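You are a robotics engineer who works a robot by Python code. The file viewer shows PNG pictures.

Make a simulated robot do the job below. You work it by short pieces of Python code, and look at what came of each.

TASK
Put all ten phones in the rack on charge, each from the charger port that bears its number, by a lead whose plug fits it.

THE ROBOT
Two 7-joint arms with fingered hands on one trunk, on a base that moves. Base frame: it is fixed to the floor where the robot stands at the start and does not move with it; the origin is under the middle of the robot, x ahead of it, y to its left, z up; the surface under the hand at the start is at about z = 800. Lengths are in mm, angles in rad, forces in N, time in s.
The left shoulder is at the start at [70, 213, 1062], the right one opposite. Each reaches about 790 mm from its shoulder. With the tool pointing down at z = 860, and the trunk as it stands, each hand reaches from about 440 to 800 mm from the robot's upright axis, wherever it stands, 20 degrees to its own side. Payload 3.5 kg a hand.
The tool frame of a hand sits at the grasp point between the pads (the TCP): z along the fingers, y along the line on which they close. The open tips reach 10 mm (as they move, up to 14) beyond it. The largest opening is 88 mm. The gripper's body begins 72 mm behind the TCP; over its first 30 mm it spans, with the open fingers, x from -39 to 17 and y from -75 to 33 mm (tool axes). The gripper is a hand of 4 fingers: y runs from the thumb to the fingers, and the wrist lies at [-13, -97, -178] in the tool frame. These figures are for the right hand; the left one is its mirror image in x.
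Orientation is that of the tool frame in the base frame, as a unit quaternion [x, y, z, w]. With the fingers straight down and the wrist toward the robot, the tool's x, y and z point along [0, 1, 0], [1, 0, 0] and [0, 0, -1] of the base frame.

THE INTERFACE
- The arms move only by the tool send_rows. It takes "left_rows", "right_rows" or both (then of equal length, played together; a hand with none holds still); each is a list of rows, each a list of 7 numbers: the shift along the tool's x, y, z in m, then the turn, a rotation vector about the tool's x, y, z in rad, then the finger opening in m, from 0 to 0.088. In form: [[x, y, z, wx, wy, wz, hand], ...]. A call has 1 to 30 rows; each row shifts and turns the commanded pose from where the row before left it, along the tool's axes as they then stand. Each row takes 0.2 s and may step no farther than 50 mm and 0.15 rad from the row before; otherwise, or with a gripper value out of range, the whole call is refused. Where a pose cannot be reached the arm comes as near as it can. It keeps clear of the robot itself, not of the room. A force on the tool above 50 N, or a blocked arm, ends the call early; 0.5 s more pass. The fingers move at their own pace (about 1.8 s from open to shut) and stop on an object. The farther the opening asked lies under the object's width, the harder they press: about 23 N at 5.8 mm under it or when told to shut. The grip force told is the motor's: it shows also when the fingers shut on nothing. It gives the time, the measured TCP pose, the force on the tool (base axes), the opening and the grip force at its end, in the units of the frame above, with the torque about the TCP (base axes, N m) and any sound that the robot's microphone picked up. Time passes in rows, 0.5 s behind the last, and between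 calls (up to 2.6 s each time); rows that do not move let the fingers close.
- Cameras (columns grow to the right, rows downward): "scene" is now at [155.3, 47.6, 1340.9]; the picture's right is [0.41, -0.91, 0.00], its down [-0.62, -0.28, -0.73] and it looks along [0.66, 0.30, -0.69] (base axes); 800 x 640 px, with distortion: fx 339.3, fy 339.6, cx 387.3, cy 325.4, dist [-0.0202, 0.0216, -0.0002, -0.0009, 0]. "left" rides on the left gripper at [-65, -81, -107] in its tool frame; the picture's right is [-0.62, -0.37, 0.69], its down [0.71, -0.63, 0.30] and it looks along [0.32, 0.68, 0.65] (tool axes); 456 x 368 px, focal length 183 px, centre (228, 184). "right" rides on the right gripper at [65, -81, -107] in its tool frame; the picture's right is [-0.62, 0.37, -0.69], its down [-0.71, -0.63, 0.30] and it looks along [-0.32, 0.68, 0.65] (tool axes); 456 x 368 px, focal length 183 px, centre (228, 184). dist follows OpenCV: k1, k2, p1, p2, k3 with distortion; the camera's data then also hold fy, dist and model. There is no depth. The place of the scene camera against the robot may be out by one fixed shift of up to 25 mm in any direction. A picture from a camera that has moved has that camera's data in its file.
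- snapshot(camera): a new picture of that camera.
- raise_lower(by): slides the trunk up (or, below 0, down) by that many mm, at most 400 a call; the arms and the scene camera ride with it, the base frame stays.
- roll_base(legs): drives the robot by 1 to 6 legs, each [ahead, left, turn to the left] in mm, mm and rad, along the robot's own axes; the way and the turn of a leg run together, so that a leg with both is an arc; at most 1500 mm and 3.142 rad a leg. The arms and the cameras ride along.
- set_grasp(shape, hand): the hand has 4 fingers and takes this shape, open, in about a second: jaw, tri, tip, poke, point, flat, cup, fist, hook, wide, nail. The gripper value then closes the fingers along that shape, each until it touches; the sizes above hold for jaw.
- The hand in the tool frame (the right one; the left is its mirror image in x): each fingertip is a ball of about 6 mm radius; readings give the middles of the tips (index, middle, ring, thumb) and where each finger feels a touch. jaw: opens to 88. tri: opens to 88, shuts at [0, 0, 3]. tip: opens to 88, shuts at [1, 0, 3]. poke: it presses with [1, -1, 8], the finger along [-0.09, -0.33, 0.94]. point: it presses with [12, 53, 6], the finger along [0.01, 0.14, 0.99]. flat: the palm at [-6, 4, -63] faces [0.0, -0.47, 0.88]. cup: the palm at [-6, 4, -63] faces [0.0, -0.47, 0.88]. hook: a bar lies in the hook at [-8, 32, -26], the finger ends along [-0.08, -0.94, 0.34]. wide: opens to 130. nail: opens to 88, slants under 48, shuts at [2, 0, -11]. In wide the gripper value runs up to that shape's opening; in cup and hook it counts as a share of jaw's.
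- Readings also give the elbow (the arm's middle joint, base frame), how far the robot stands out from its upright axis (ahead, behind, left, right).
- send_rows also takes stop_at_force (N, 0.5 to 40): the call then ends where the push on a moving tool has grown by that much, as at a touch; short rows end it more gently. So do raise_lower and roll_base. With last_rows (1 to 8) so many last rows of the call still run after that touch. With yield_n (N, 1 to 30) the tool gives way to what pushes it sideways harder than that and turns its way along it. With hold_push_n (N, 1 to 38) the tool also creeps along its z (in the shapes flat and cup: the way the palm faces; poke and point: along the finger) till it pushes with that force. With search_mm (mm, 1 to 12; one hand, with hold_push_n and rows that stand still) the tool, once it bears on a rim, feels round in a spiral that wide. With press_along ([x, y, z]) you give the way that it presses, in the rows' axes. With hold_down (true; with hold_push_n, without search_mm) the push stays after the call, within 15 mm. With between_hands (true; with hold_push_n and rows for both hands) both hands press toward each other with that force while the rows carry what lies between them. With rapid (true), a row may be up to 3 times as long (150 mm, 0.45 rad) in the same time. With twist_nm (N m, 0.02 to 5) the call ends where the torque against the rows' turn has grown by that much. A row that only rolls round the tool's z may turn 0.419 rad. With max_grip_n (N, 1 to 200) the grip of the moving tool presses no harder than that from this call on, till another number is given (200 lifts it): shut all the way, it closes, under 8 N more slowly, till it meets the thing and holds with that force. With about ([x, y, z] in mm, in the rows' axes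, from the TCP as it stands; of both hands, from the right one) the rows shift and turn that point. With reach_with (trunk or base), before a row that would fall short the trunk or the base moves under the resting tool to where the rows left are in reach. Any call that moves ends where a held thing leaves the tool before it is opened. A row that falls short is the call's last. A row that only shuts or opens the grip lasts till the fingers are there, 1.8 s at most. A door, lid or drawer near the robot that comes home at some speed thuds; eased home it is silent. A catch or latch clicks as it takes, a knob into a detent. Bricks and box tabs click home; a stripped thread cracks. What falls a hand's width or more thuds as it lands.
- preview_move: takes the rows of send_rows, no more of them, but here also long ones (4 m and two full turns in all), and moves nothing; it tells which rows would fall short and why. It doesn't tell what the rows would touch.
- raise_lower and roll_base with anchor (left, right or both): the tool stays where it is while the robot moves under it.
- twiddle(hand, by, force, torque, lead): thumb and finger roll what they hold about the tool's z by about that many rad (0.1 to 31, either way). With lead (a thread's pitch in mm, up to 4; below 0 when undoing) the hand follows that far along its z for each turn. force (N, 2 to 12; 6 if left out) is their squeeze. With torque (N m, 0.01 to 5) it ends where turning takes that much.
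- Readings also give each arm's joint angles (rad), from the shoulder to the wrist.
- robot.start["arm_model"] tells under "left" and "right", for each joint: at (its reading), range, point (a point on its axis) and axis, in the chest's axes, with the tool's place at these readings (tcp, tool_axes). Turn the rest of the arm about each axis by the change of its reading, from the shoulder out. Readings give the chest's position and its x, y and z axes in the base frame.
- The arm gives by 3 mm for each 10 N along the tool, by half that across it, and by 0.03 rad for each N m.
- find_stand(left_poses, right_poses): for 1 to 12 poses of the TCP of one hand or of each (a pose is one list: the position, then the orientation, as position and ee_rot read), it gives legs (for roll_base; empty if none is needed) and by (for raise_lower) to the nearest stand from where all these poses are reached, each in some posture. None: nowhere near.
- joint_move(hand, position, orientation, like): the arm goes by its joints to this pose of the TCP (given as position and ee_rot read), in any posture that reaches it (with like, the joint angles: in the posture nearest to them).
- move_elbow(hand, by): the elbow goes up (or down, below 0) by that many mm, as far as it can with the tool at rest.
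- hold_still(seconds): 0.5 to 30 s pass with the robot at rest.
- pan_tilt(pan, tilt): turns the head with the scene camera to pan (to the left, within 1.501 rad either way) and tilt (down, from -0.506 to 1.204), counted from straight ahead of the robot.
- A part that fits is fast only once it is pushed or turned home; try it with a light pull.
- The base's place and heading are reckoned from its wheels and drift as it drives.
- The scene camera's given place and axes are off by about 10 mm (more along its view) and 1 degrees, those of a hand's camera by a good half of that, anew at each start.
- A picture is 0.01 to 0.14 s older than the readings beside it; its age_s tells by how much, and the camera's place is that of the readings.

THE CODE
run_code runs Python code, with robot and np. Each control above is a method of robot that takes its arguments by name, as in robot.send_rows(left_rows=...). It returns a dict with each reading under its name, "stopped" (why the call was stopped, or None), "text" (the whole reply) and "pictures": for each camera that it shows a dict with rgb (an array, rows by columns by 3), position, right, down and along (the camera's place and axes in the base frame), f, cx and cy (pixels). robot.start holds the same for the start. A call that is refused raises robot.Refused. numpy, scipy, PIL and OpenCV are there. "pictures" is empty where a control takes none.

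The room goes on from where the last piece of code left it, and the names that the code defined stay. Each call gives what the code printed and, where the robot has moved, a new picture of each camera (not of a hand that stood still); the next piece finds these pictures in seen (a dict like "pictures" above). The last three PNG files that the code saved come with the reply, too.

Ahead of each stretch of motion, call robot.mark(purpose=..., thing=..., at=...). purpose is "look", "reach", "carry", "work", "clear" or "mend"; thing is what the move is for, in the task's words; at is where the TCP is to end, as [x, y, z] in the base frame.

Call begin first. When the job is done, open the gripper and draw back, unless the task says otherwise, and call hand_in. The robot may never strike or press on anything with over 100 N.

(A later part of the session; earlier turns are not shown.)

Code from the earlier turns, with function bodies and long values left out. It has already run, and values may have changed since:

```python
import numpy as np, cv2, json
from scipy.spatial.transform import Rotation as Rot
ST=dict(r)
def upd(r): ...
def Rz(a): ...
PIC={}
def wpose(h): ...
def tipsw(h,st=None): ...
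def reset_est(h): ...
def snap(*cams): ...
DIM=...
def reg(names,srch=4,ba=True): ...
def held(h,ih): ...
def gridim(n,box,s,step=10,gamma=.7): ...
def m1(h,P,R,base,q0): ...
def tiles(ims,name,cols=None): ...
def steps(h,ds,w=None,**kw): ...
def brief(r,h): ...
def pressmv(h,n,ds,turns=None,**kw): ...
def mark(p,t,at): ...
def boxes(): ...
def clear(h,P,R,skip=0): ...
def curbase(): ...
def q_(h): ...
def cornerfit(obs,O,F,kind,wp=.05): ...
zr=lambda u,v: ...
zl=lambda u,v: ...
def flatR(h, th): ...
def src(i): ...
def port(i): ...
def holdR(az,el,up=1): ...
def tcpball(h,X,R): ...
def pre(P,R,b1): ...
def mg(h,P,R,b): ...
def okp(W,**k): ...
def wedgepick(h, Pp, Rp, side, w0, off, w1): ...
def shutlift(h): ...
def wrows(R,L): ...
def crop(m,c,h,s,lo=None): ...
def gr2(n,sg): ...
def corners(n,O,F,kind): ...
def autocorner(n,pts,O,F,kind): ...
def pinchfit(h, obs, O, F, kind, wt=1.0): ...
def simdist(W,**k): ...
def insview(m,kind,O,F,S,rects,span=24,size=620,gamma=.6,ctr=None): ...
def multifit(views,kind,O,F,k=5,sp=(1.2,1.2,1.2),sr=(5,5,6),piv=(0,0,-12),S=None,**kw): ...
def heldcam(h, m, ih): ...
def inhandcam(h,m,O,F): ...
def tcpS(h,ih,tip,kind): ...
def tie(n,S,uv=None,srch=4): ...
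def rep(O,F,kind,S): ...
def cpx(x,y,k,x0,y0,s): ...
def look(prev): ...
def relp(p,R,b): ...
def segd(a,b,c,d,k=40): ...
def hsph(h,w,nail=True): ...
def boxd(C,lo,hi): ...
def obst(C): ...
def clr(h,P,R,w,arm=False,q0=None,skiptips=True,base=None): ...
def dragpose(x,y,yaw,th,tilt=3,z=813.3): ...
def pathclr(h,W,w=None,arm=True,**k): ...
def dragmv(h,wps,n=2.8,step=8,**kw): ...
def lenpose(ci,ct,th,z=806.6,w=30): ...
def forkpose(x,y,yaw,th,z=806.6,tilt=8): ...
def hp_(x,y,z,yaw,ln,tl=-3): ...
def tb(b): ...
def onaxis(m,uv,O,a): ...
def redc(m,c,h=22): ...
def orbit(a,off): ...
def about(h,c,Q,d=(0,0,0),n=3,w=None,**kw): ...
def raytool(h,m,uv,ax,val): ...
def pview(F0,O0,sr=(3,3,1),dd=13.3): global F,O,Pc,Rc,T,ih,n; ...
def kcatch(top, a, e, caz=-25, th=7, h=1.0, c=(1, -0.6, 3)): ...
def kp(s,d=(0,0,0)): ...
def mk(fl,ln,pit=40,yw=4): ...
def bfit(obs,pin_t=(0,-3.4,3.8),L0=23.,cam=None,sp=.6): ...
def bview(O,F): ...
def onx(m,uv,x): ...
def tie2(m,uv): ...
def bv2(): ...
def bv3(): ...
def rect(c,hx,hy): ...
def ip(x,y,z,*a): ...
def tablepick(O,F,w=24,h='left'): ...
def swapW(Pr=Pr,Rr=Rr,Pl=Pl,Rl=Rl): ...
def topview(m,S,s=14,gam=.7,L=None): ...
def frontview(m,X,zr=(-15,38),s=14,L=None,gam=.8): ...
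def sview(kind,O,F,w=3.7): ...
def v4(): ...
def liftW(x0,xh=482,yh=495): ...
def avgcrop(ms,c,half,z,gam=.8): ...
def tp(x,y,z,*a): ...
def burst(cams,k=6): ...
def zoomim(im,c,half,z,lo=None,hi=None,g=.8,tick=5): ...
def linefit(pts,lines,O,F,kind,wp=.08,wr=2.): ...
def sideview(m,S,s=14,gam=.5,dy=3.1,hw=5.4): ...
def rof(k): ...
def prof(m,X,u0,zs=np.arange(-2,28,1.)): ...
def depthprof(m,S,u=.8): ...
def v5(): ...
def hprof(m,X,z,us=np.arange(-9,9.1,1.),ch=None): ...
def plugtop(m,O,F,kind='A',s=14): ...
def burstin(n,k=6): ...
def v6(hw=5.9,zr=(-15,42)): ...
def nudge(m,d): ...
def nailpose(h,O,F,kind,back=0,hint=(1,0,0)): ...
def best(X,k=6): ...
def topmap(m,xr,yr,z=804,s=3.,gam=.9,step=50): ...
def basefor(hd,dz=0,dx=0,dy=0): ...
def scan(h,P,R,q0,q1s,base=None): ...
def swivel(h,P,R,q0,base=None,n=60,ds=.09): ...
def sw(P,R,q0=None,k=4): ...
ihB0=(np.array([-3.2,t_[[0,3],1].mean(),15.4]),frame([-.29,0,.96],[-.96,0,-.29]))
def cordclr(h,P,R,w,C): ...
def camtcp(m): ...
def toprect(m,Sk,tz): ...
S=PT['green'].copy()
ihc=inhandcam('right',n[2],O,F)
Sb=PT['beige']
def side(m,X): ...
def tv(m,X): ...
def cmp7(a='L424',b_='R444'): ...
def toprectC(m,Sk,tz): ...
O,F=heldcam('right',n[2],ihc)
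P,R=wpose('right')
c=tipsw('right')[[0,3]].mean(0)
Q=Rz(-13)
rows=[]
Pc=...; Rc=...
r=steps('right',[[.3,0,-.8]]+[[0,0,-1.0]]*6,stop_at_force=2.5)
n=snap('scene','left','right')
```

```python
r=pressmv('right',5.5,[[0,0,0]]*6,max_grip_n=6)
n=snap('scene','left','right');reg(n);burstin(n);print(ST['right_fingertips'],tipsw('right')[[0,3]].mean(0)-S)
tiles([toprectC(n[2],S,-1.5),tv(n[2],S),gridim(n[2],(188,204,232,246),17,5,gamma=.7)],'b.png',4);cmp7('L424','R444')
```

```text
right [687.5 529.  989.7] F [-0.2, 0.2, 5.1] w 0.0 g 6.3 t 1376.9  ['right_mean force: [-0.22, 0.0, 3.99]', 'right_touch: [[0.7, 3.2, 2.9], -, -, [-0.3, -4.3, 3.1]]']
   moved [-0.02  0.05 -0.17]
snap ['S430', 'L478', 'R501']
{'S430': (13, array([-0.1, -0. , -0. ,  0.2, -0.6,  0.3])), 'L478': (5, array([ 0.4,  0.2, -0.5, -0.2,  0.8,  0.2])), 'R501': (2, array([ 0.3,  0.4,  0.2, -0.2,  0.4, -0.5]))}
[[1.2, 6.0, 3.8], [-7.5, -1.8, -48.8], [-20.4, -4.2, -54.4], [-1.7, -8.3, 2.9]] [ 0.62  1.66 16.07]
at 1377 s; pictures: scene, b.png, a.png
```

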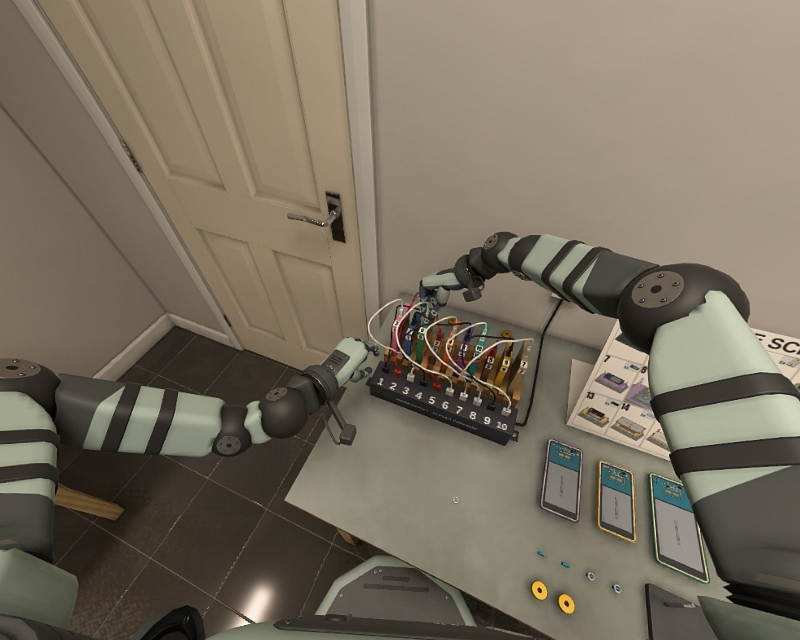

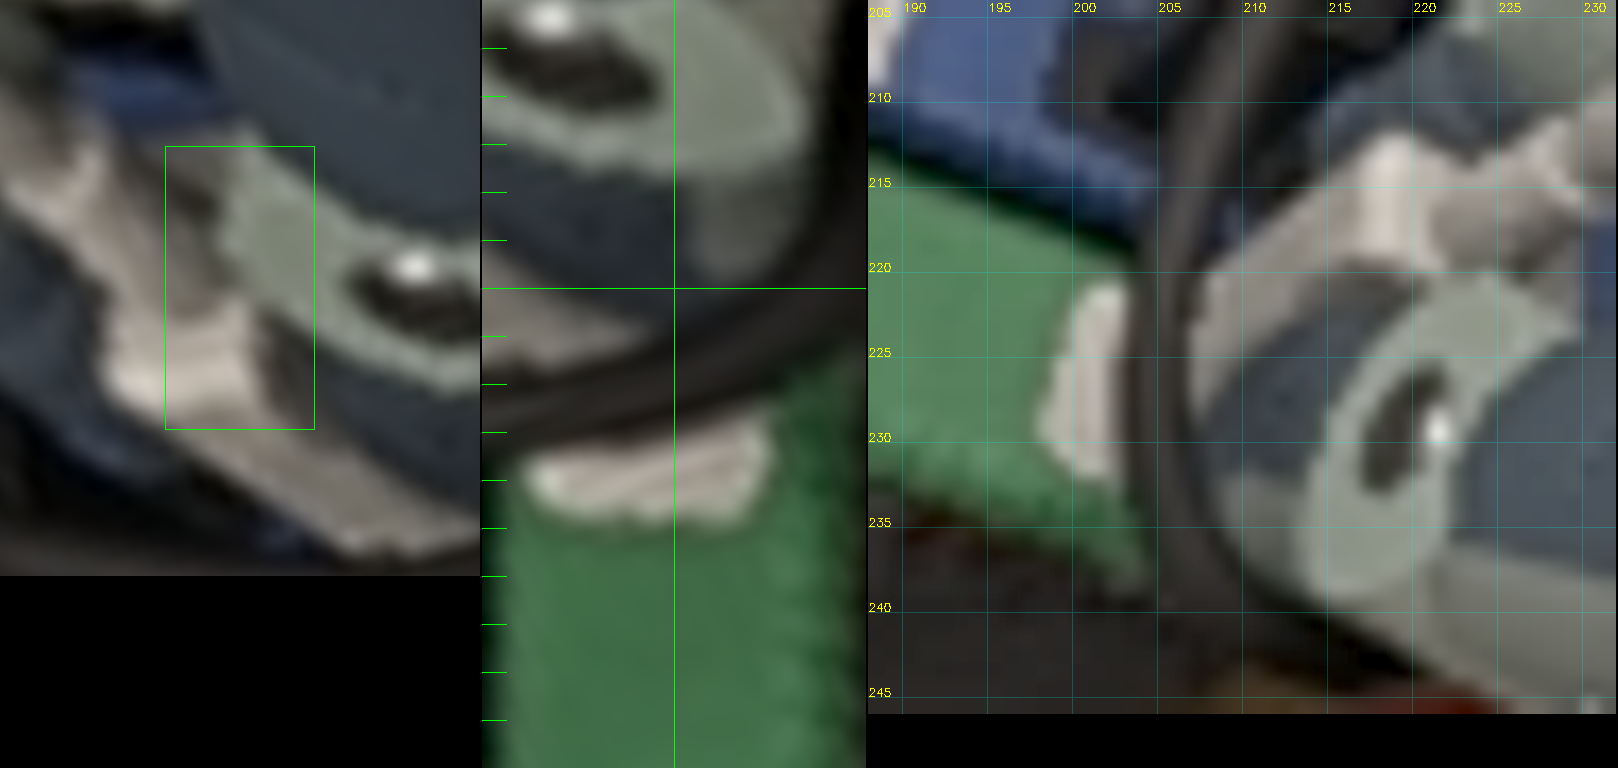

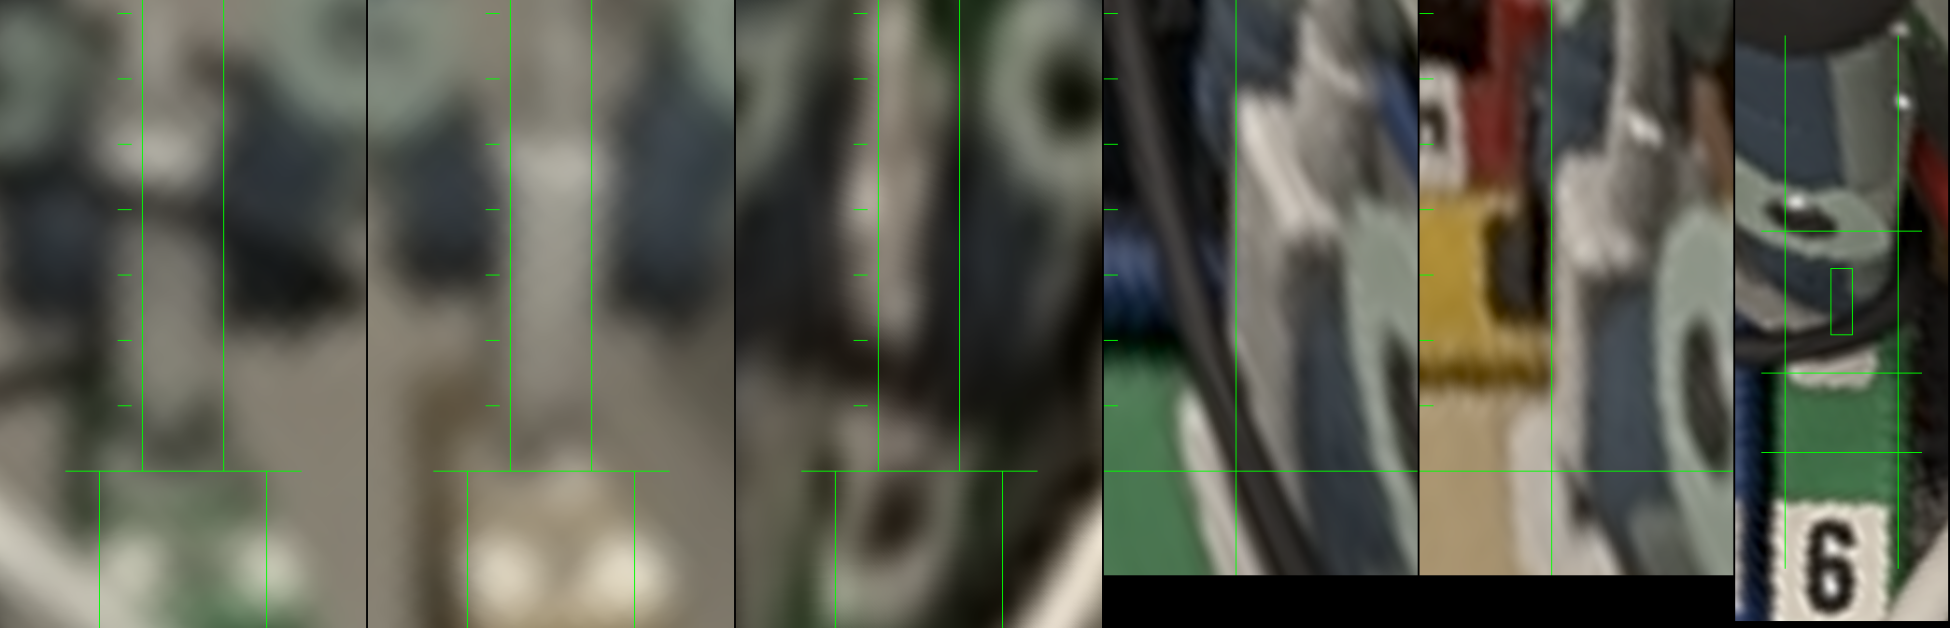

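```python
print([(m,PIC[m]['st']['right_contact_force'],PIC[m]['st']['right_wrist_torque']) for m in('R492','R497','R501','R444','R445')])
sb=[m for m in PIC if m[0]=='S' and 'hands' in PIC[m] and np.linalg.norm(PIC[m]['hands']['right'][0]-Sb-[0,0,22])<16 and int(m[1:])>360];print(sb)
tiles([frontview(m,Sb,(-16,30),gam=.9) for m in sb[:6]]+[frontview(m,S,(-16,30),gam=.9) for m in('S416','S424','S421','S428','S429','S430')],'a.png',6)
Ob,Fb=held('right',ihB0)
tiles([gridim('R458',(143,172,177,208),18,5,gamma=.8),topmap('S1',(630,675),(-275,-220),z=803,s=14,step=10),topmap('L429',(625,670),(-275,-220),z=803,s=14,step=10)],'b.png',3)
```

```text
[('R492', [1.3, 0.0, 6.3], [-0.01, -0.03, -0.04]), ('R497', [0.7, -0.6, 3.9], [0.0, 0.03, -0.05]), ('R501', [-0.2, 0.2, 5.1], [-0.02, 0.01, 0.0]), ('R444', [0.4, 0.3, 5.5], [0.0, -0.02, -0.02]), ('R445', [0.2, 0.1, 9.4], [0.03, 0.04, -0.01])]
['S371', 'S372', 'S373', 'S374', 'S375', 'S376']
at 1377 s; pictures: a.png, b.png
```

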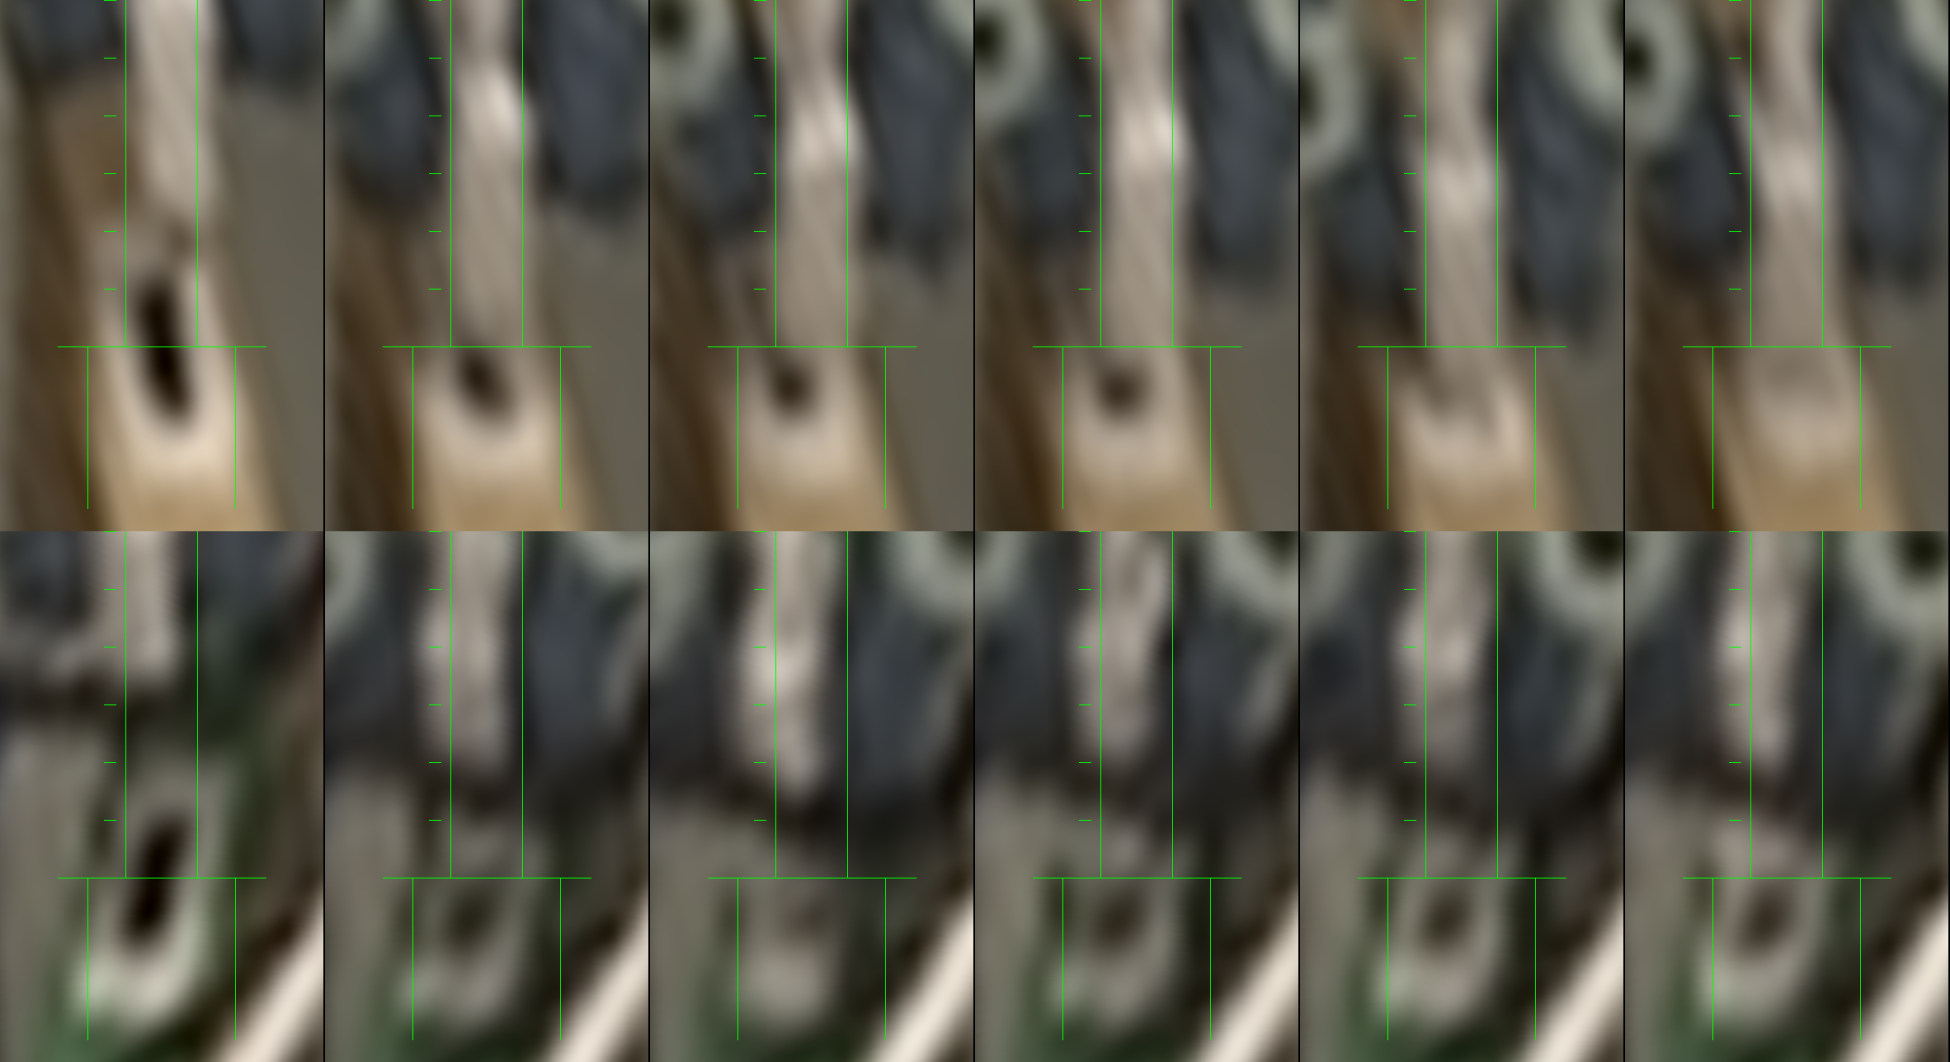

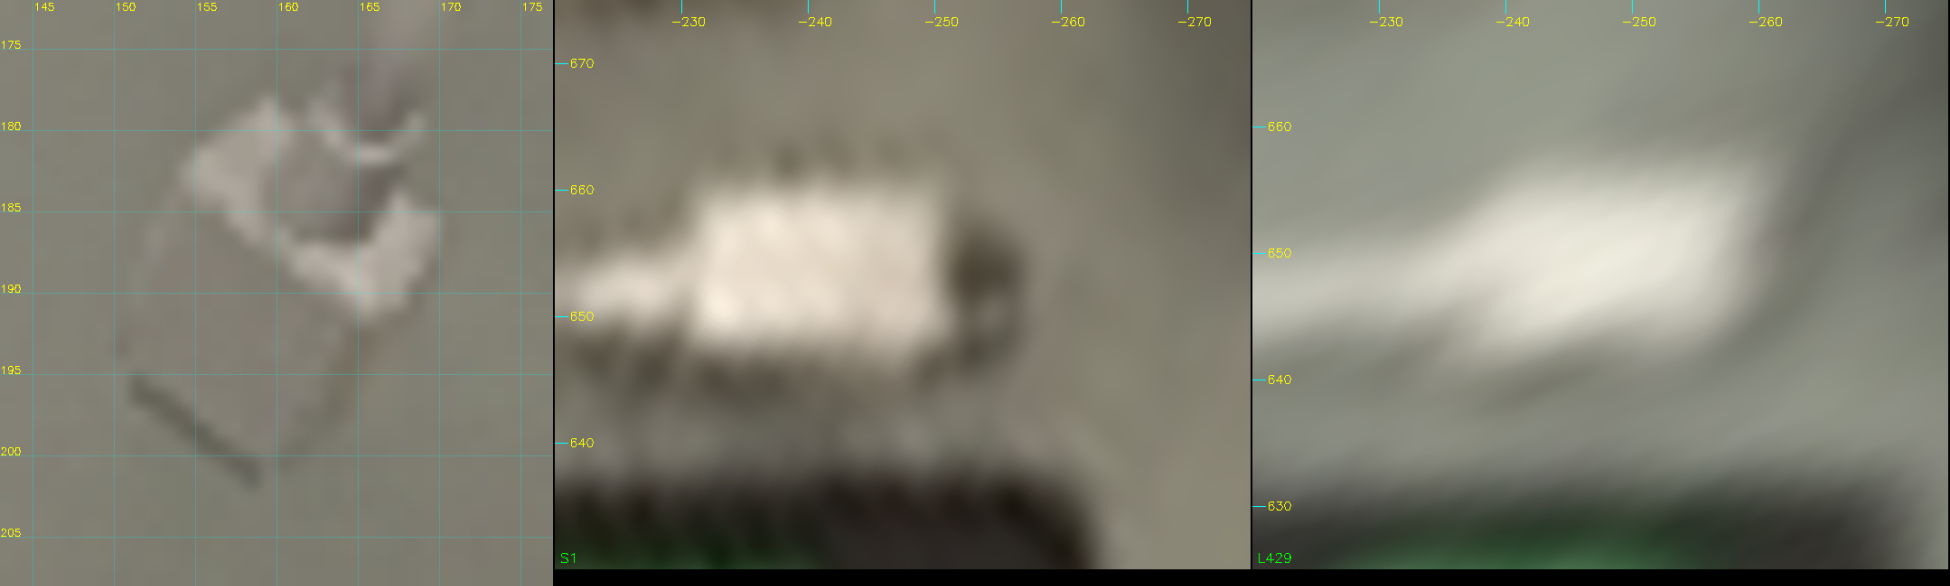

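```python
r=pressmv('right',8.5,[[-.25,-.5,0]]*4+[[0,0,0]]*4,max_grip_n=8)
n=snap('scene','left','right');reg(n);burstin(n);print(ST['right_fingertips'],tipsw('right')[[0,3]].mean(0)-S,ST['right_wrist_torque'])
tiles([toprectC(n[2],S,-1.5),tv(n[2],S),gridim(n[2],(188,204,232,246),17,5,gamma=.7)],'b.png',4);cmp7('L425','R445')
```

```text
right [687.4 527.8 987.9] F [-0.4, 0.3, 8.5] w 0.0 g 8.1 t 1378.7  ['right_mean force: [0.13, 0.57, 7.62]', 'right_touch: [[-0.1, 3.4, 3.2], -, -, [-0.7, -3.2, 3.2]]']
   moved [-0.32 -1.46 -1.71]
snap ['S431', 'L479', 'R502']
{'S431': (13, array([-0.1, -0. ,  0. ,  0.2, -0.5,  0.3])), 'L479': (5, array([ 0.3, -0. , -0.4, -0.1,  0.5, -0.2])), 'R502': (2, array([-0.3,  0.4, -0.3, -0.3, -0.5, -0.3]))}
[[1.0, 7.2, 3.9], [-7.5, -1.8, -48.8], [-21.0, -3.6, -54.8], [-1.3, -6.9, 3.6]] [ 0.67  1.53 13.94] [0.01, 0.0, 0.05]
at 1379 s; pictures: scene, b.png, a.png
```

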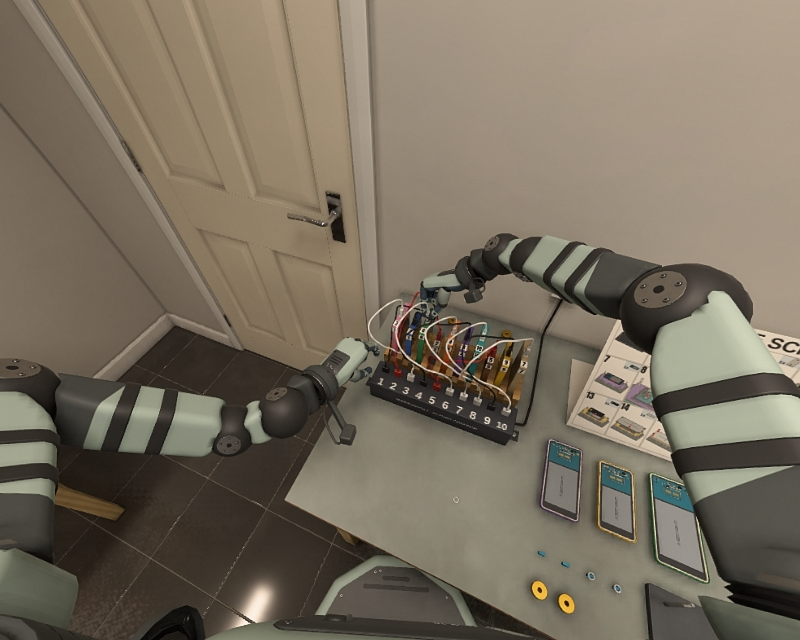

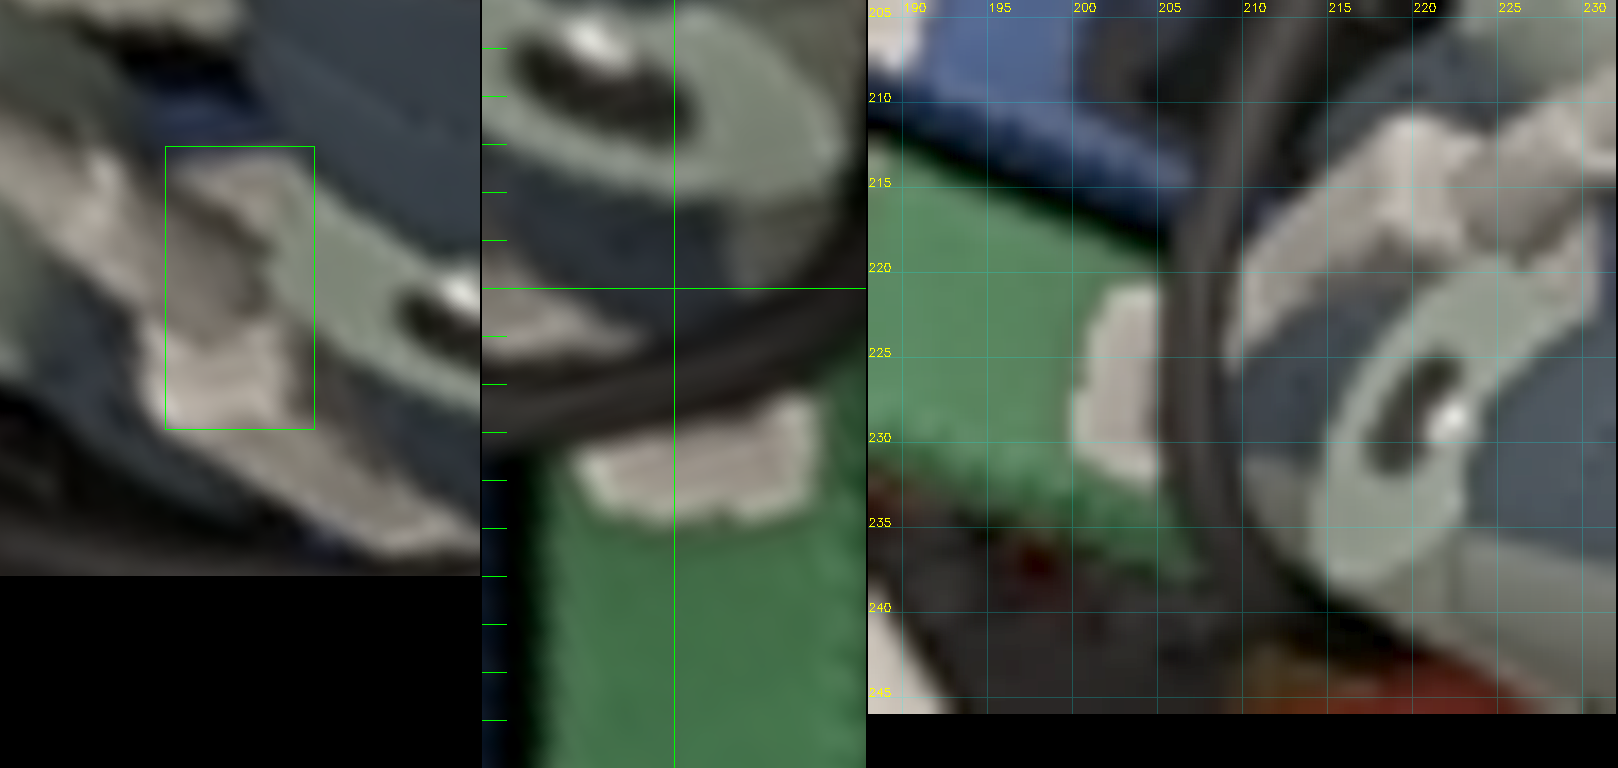

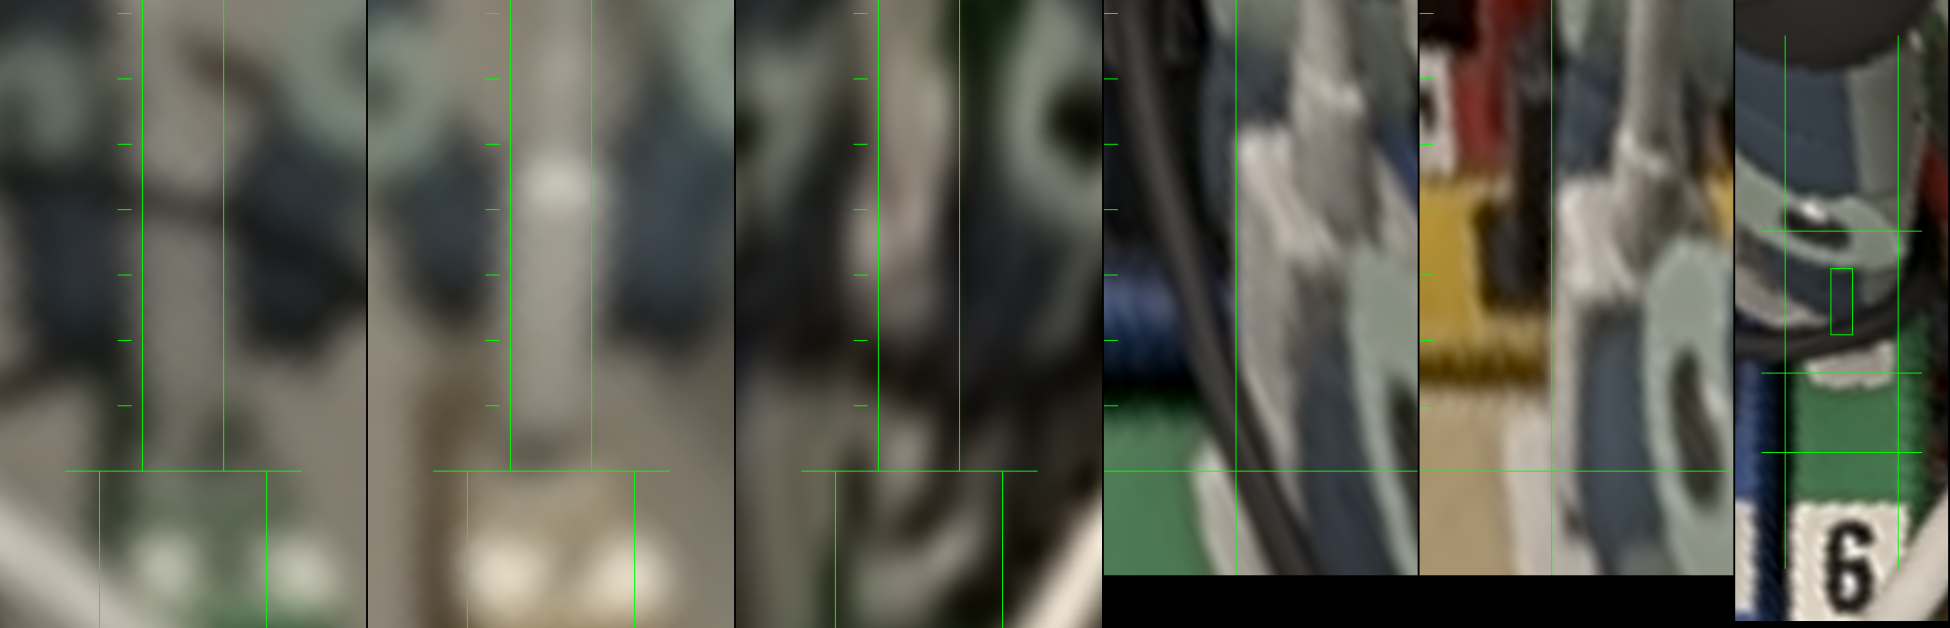

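```python
n=snap('scene','left','right');reg(n);burstin(n)
tiles([toprectC(n[2],S,-0.5),tv(n[2],S),gridim(n[2],(188,204,232,246),17,5,gamma=.7)],'b.png',4);cmp7('L424','R444')
print(wpose('right'),tipsw('right'))
```

```text
snap ['S432', 'L480', 'R503']
{'S432': (13, array([-0.1, -0. ,  0. ,  0.2, -0.5,  0.3])), 'L480': (5, array([ 0.3, -0. , -0.4, -0.1,  0.5, -0.2])), 'R503': (2, array([-0.3,  0.4, -0.3, -0.3, -0.5, -0.3]))}
(array([687.63, 527.81, 987.83]), array([[-0.93,  0.23, -0.28],
       [ 0.22,  0.97,  0.07],
       [ 0.29,  0.  , -0.96]])) [[ 687.25  535.3   984.4 ]
 [ 707.75  521.11 1032.46]
 [ 721.61  516.03 1034.35]
 [ 686.28  521.05  983.99]]
at 1379 s; pictures: b.png, a.png
```

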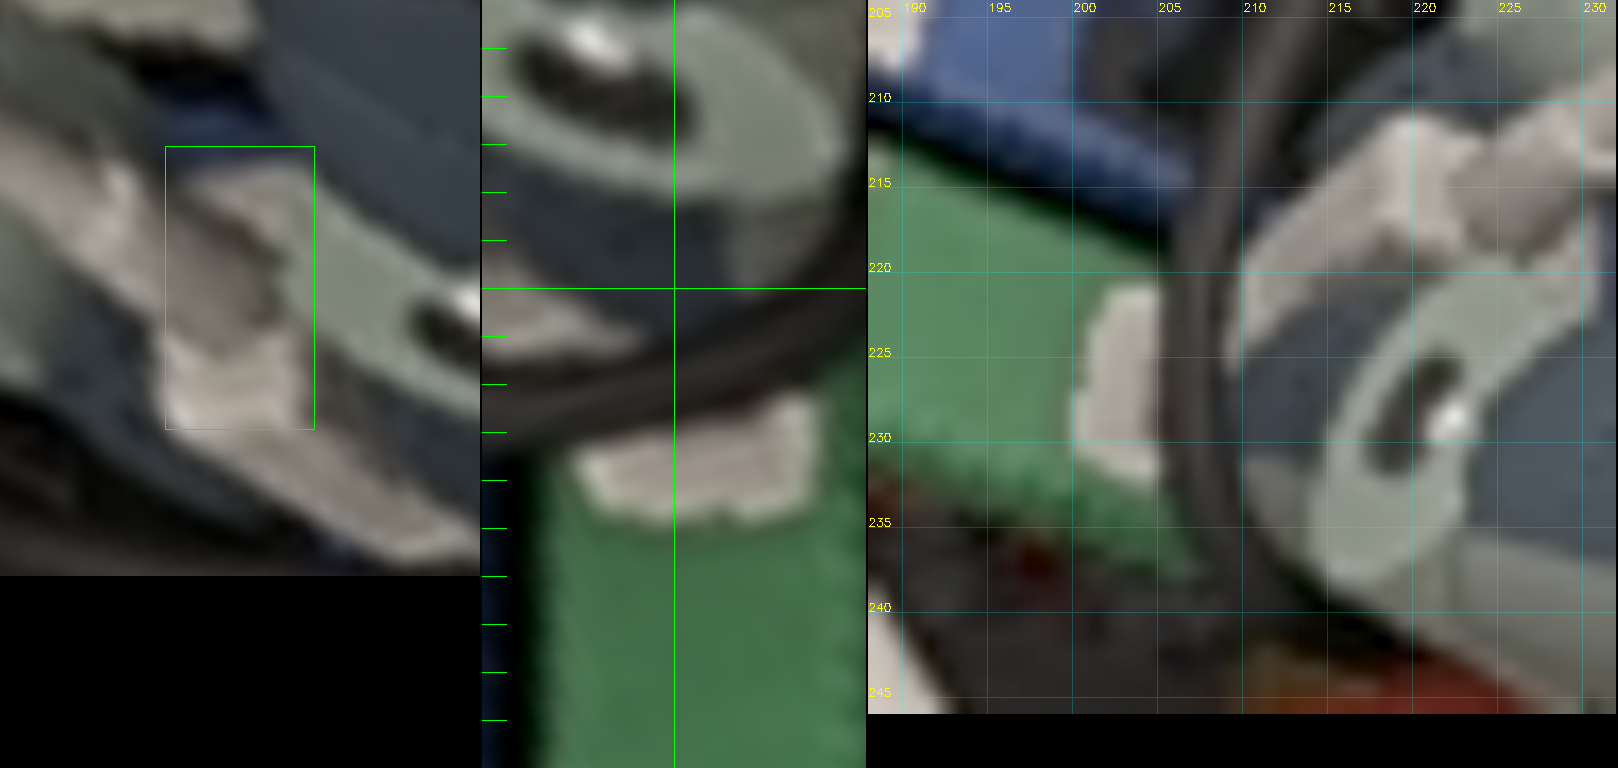

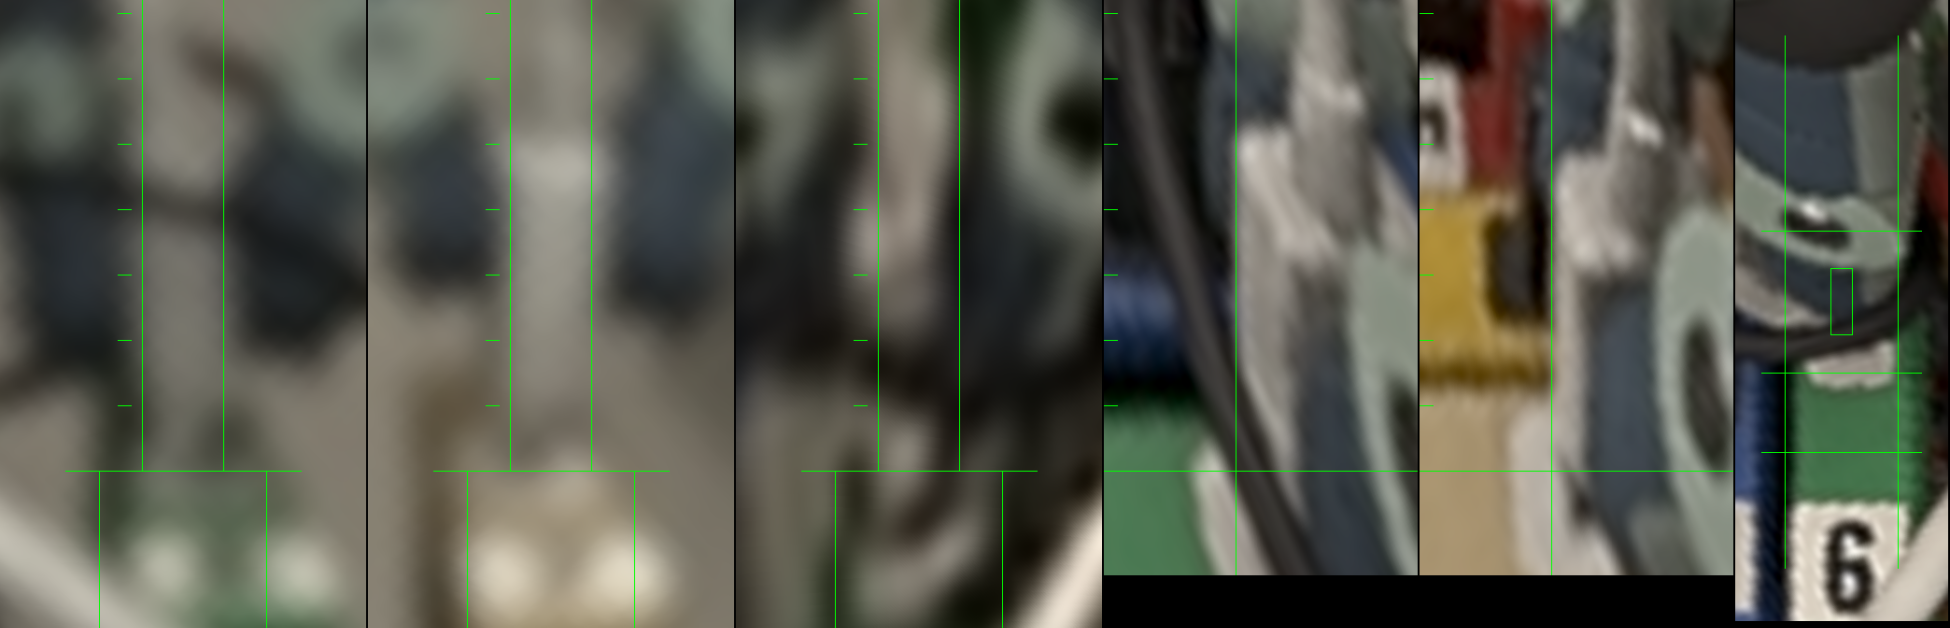

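```python
from PIL import Image
for m,f in zip(n,['s.png','l.png','r.png']):
    im=Image.fromarray(PIC[m]['p']['rgb']); k=2 if m[0]=='S' else 3
    im.resize((im.width*k,im.height*k),Image.BICUBIC).save(f)
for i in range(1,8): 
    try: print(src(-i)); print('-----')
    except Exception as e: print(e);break
```

```text
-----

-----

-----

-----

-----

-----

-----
at 1379 s; pictures: s.png, l.png, r.png
```

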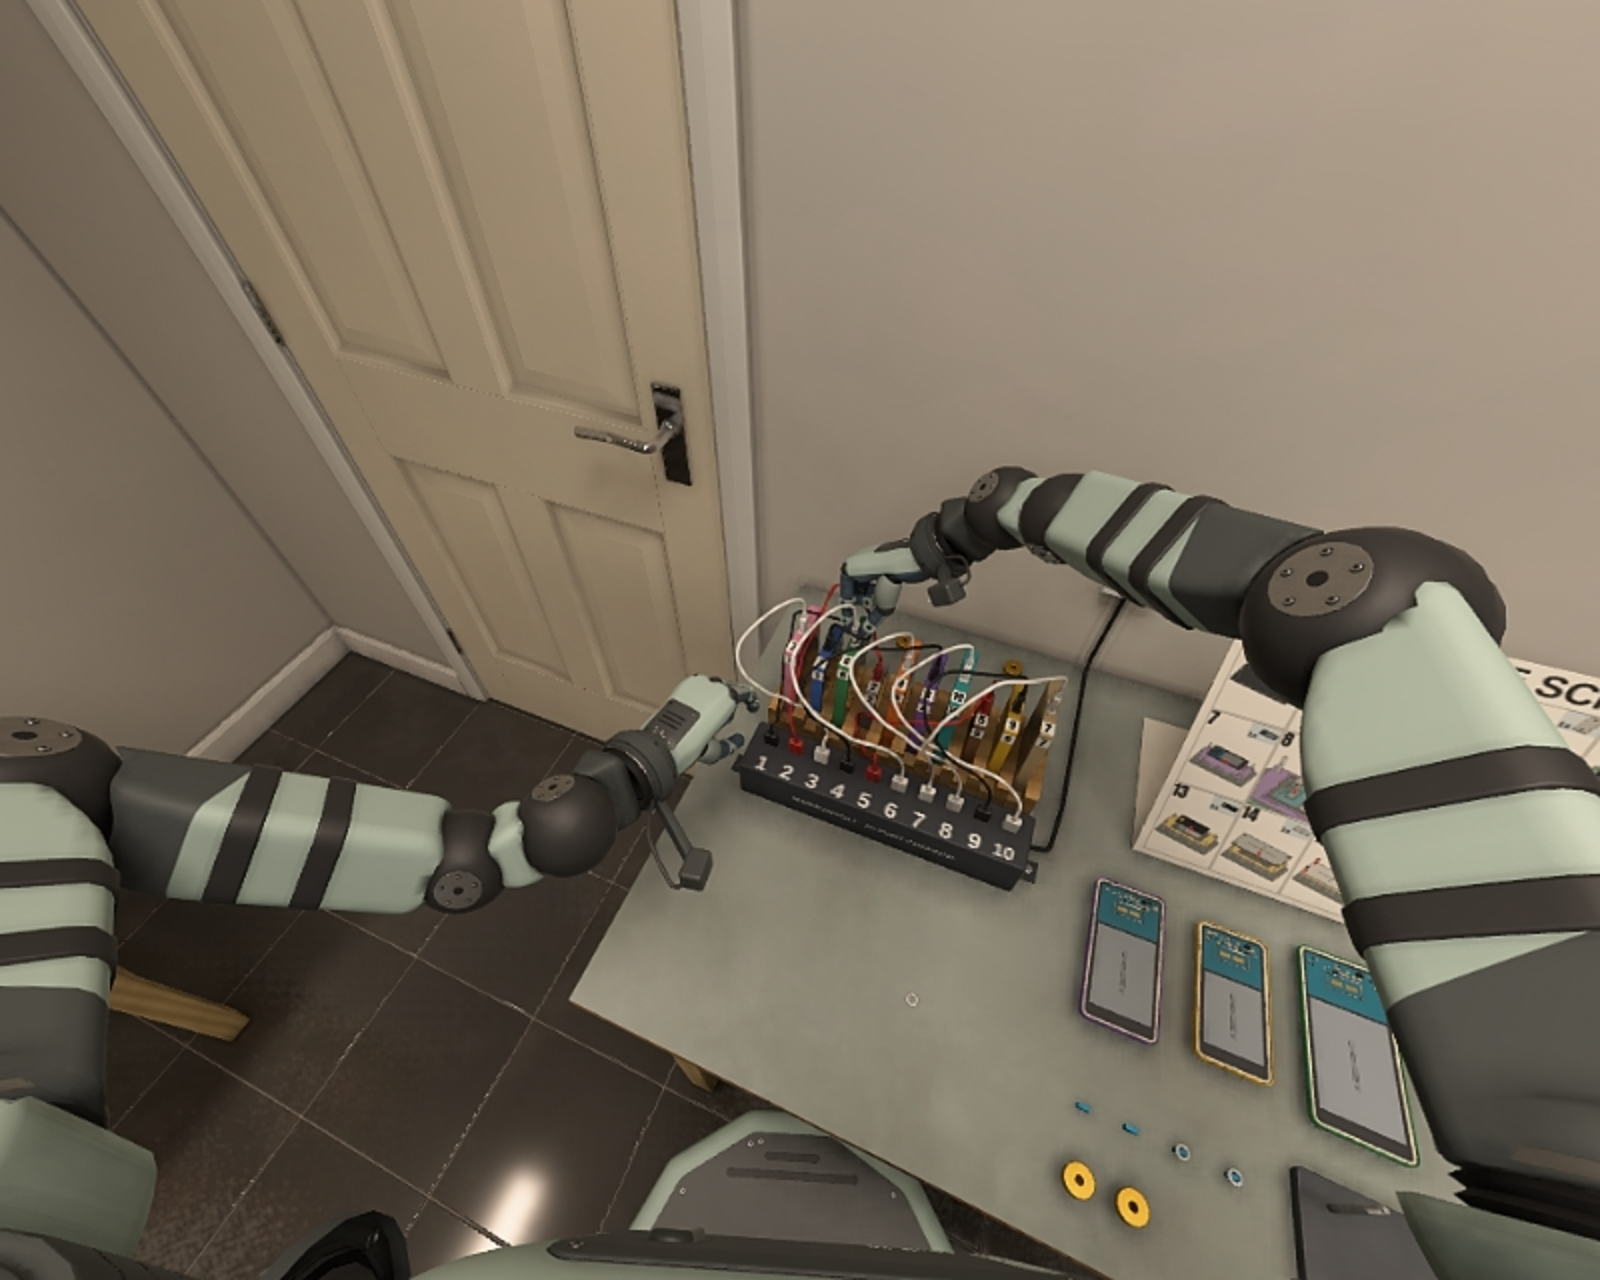

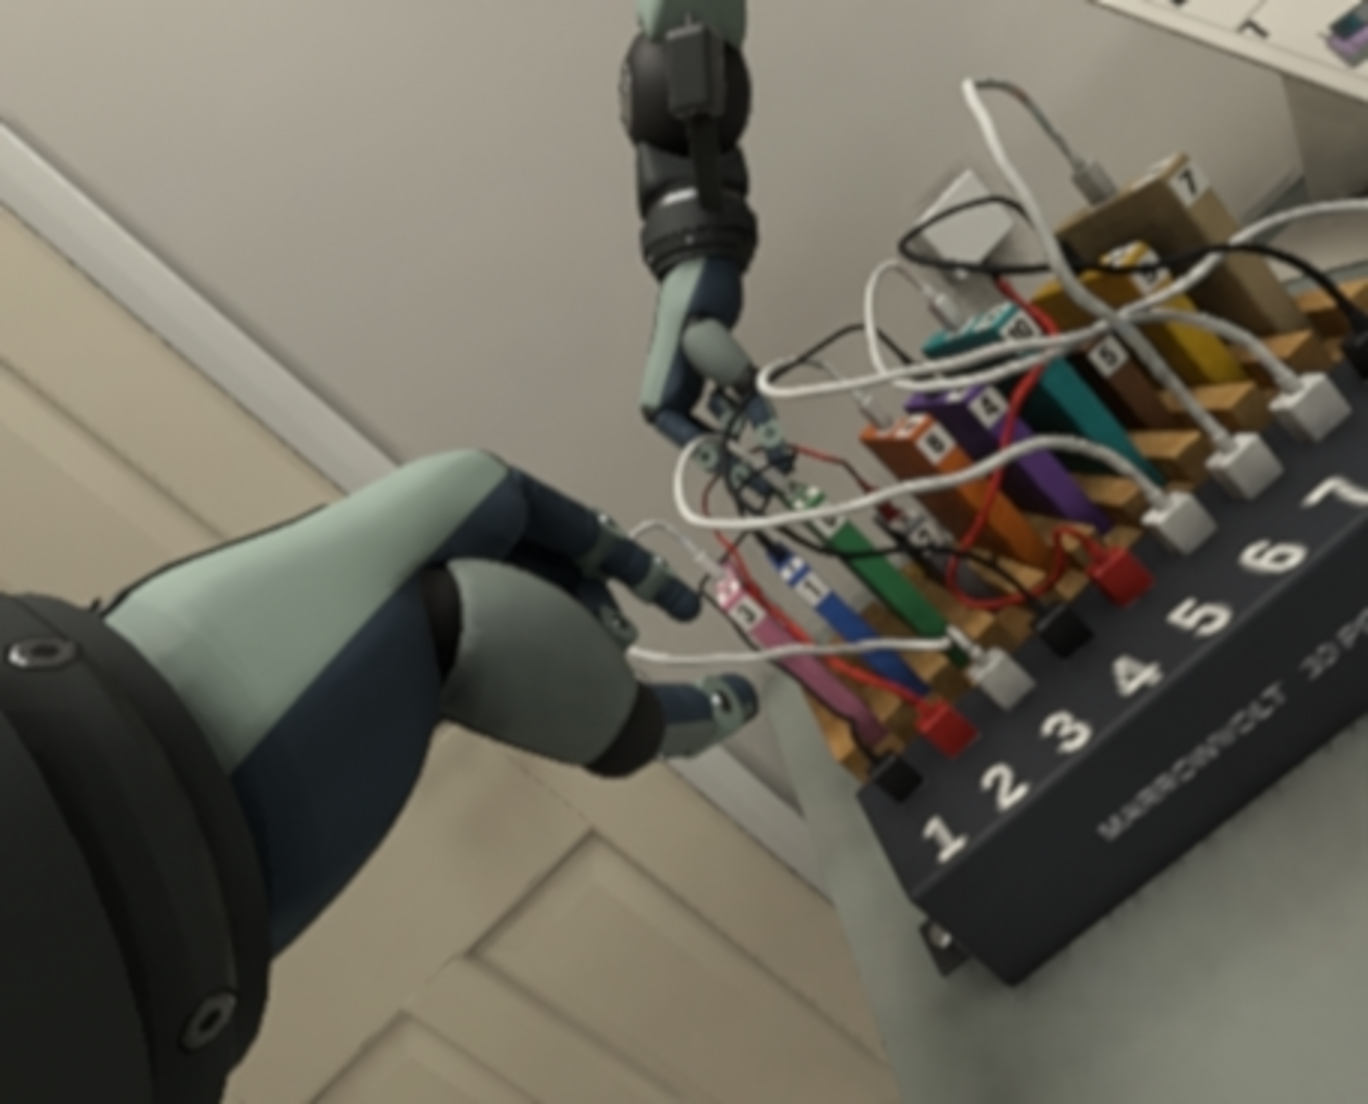

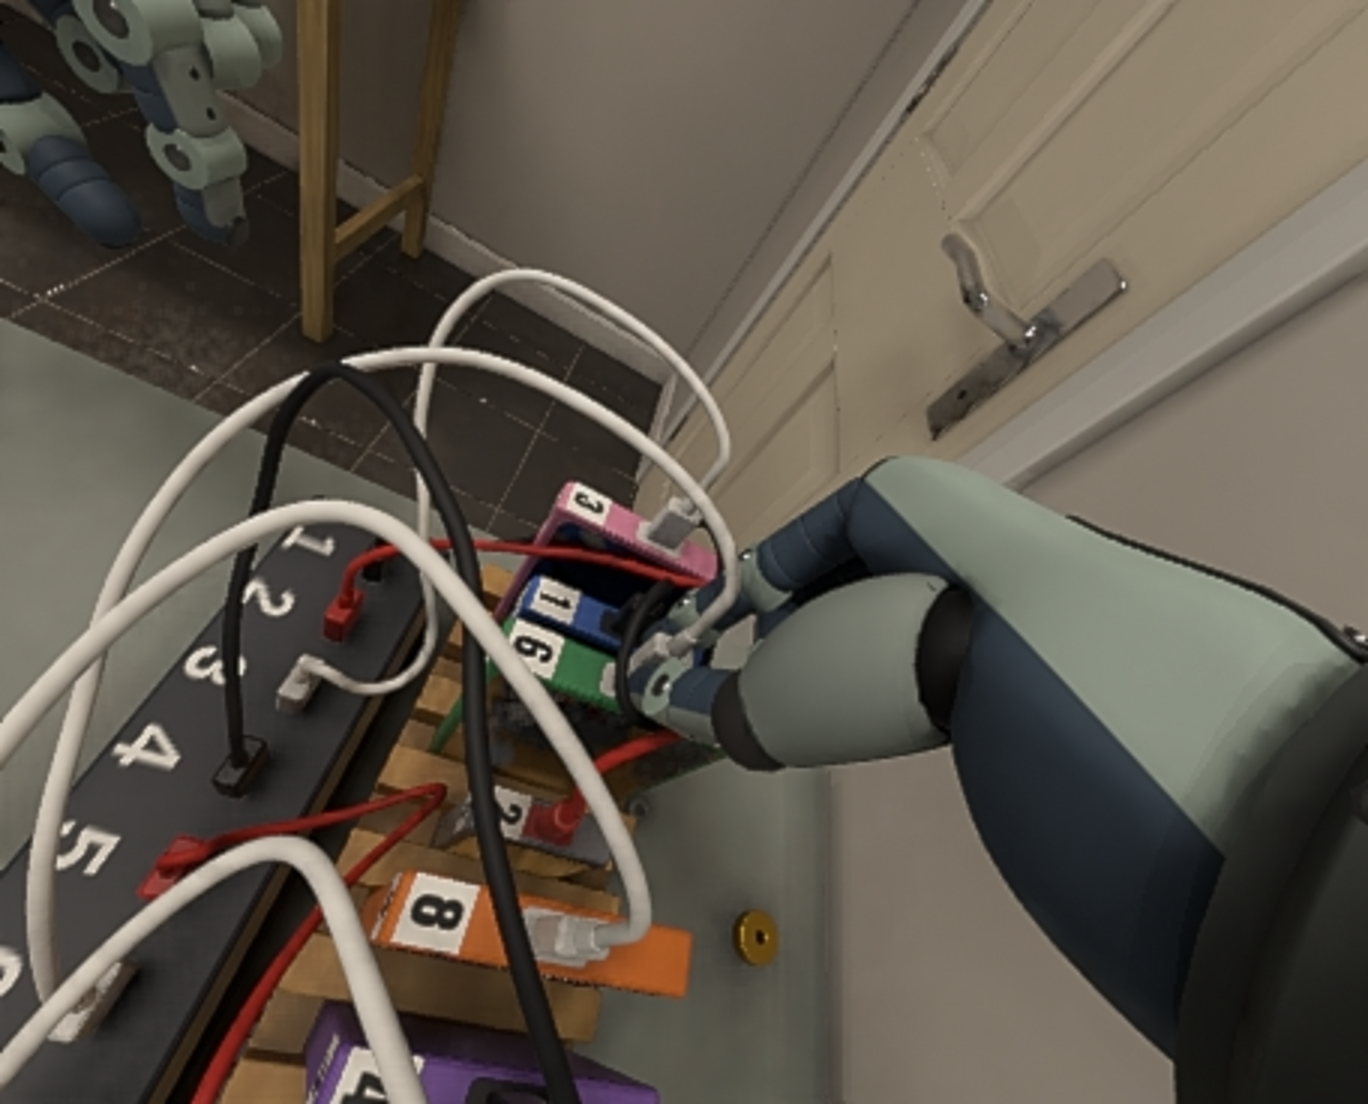

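```python
Ls=['L%d'%i for i in range(475,481)];Rs=['R%d'%i for i in range(498,504)]
print([(m,PIC[m]['st']['right_contact_force'],PIC[m]['st']['right_grip_force'],(PIC[m]['hands']['right'][0]-S).round(1)) for m in Ls])
tiles([frontview(m,S,(-12,36),gam=1.0) for m in Ls],'a.png',6)
tiles([side(m,S) for m in Rs],'b.png',6)
tiles([frontview('S%d'%i,S,(-12,36),gam=1.0) for i in range(427,433)],'c.png',6)
print(PIC[n[1]]['t']-S,PIC[n[2]]['t']-S,PIC[n[0]]['t']-S, DIM['C'])
```

```text
[('L475', [0.7, -0.4, 0.0], 4.1, array([ 0.9,  1.1, 22.4])), ('L476', [-0.7, 0.0, 0.1], 3.9, array([ 1.2,  0.8, 22.3])), ('L477', [0.4, -0.2, 0.6], 4.2, array([ 1.4,  2.3, 19.6])), ('L478', [-0.2, 0.2, 5.1], 6.3, array([ 1.6,  2.6, 19.3])), ('L479', [-0.4, 0.3, 8.5], 8.1, array([ 1.5,  1.2, 17.6])), ('L480', [-0.4, 0.3, 8.5], 8.1, array([ 1.5,  1.2, 17.6]))]
[-291.     20.63   67.02] [-44.57 -64.57 137.74] [-446.11 -117.06  563.24] {'L': 19.6, 'W': 11.8, 'T': 6.2, 'l': 6.5, 'w': 8.3, 't': 2.5}
at 1379 s; pictures: a.png, b.png, c.png
```

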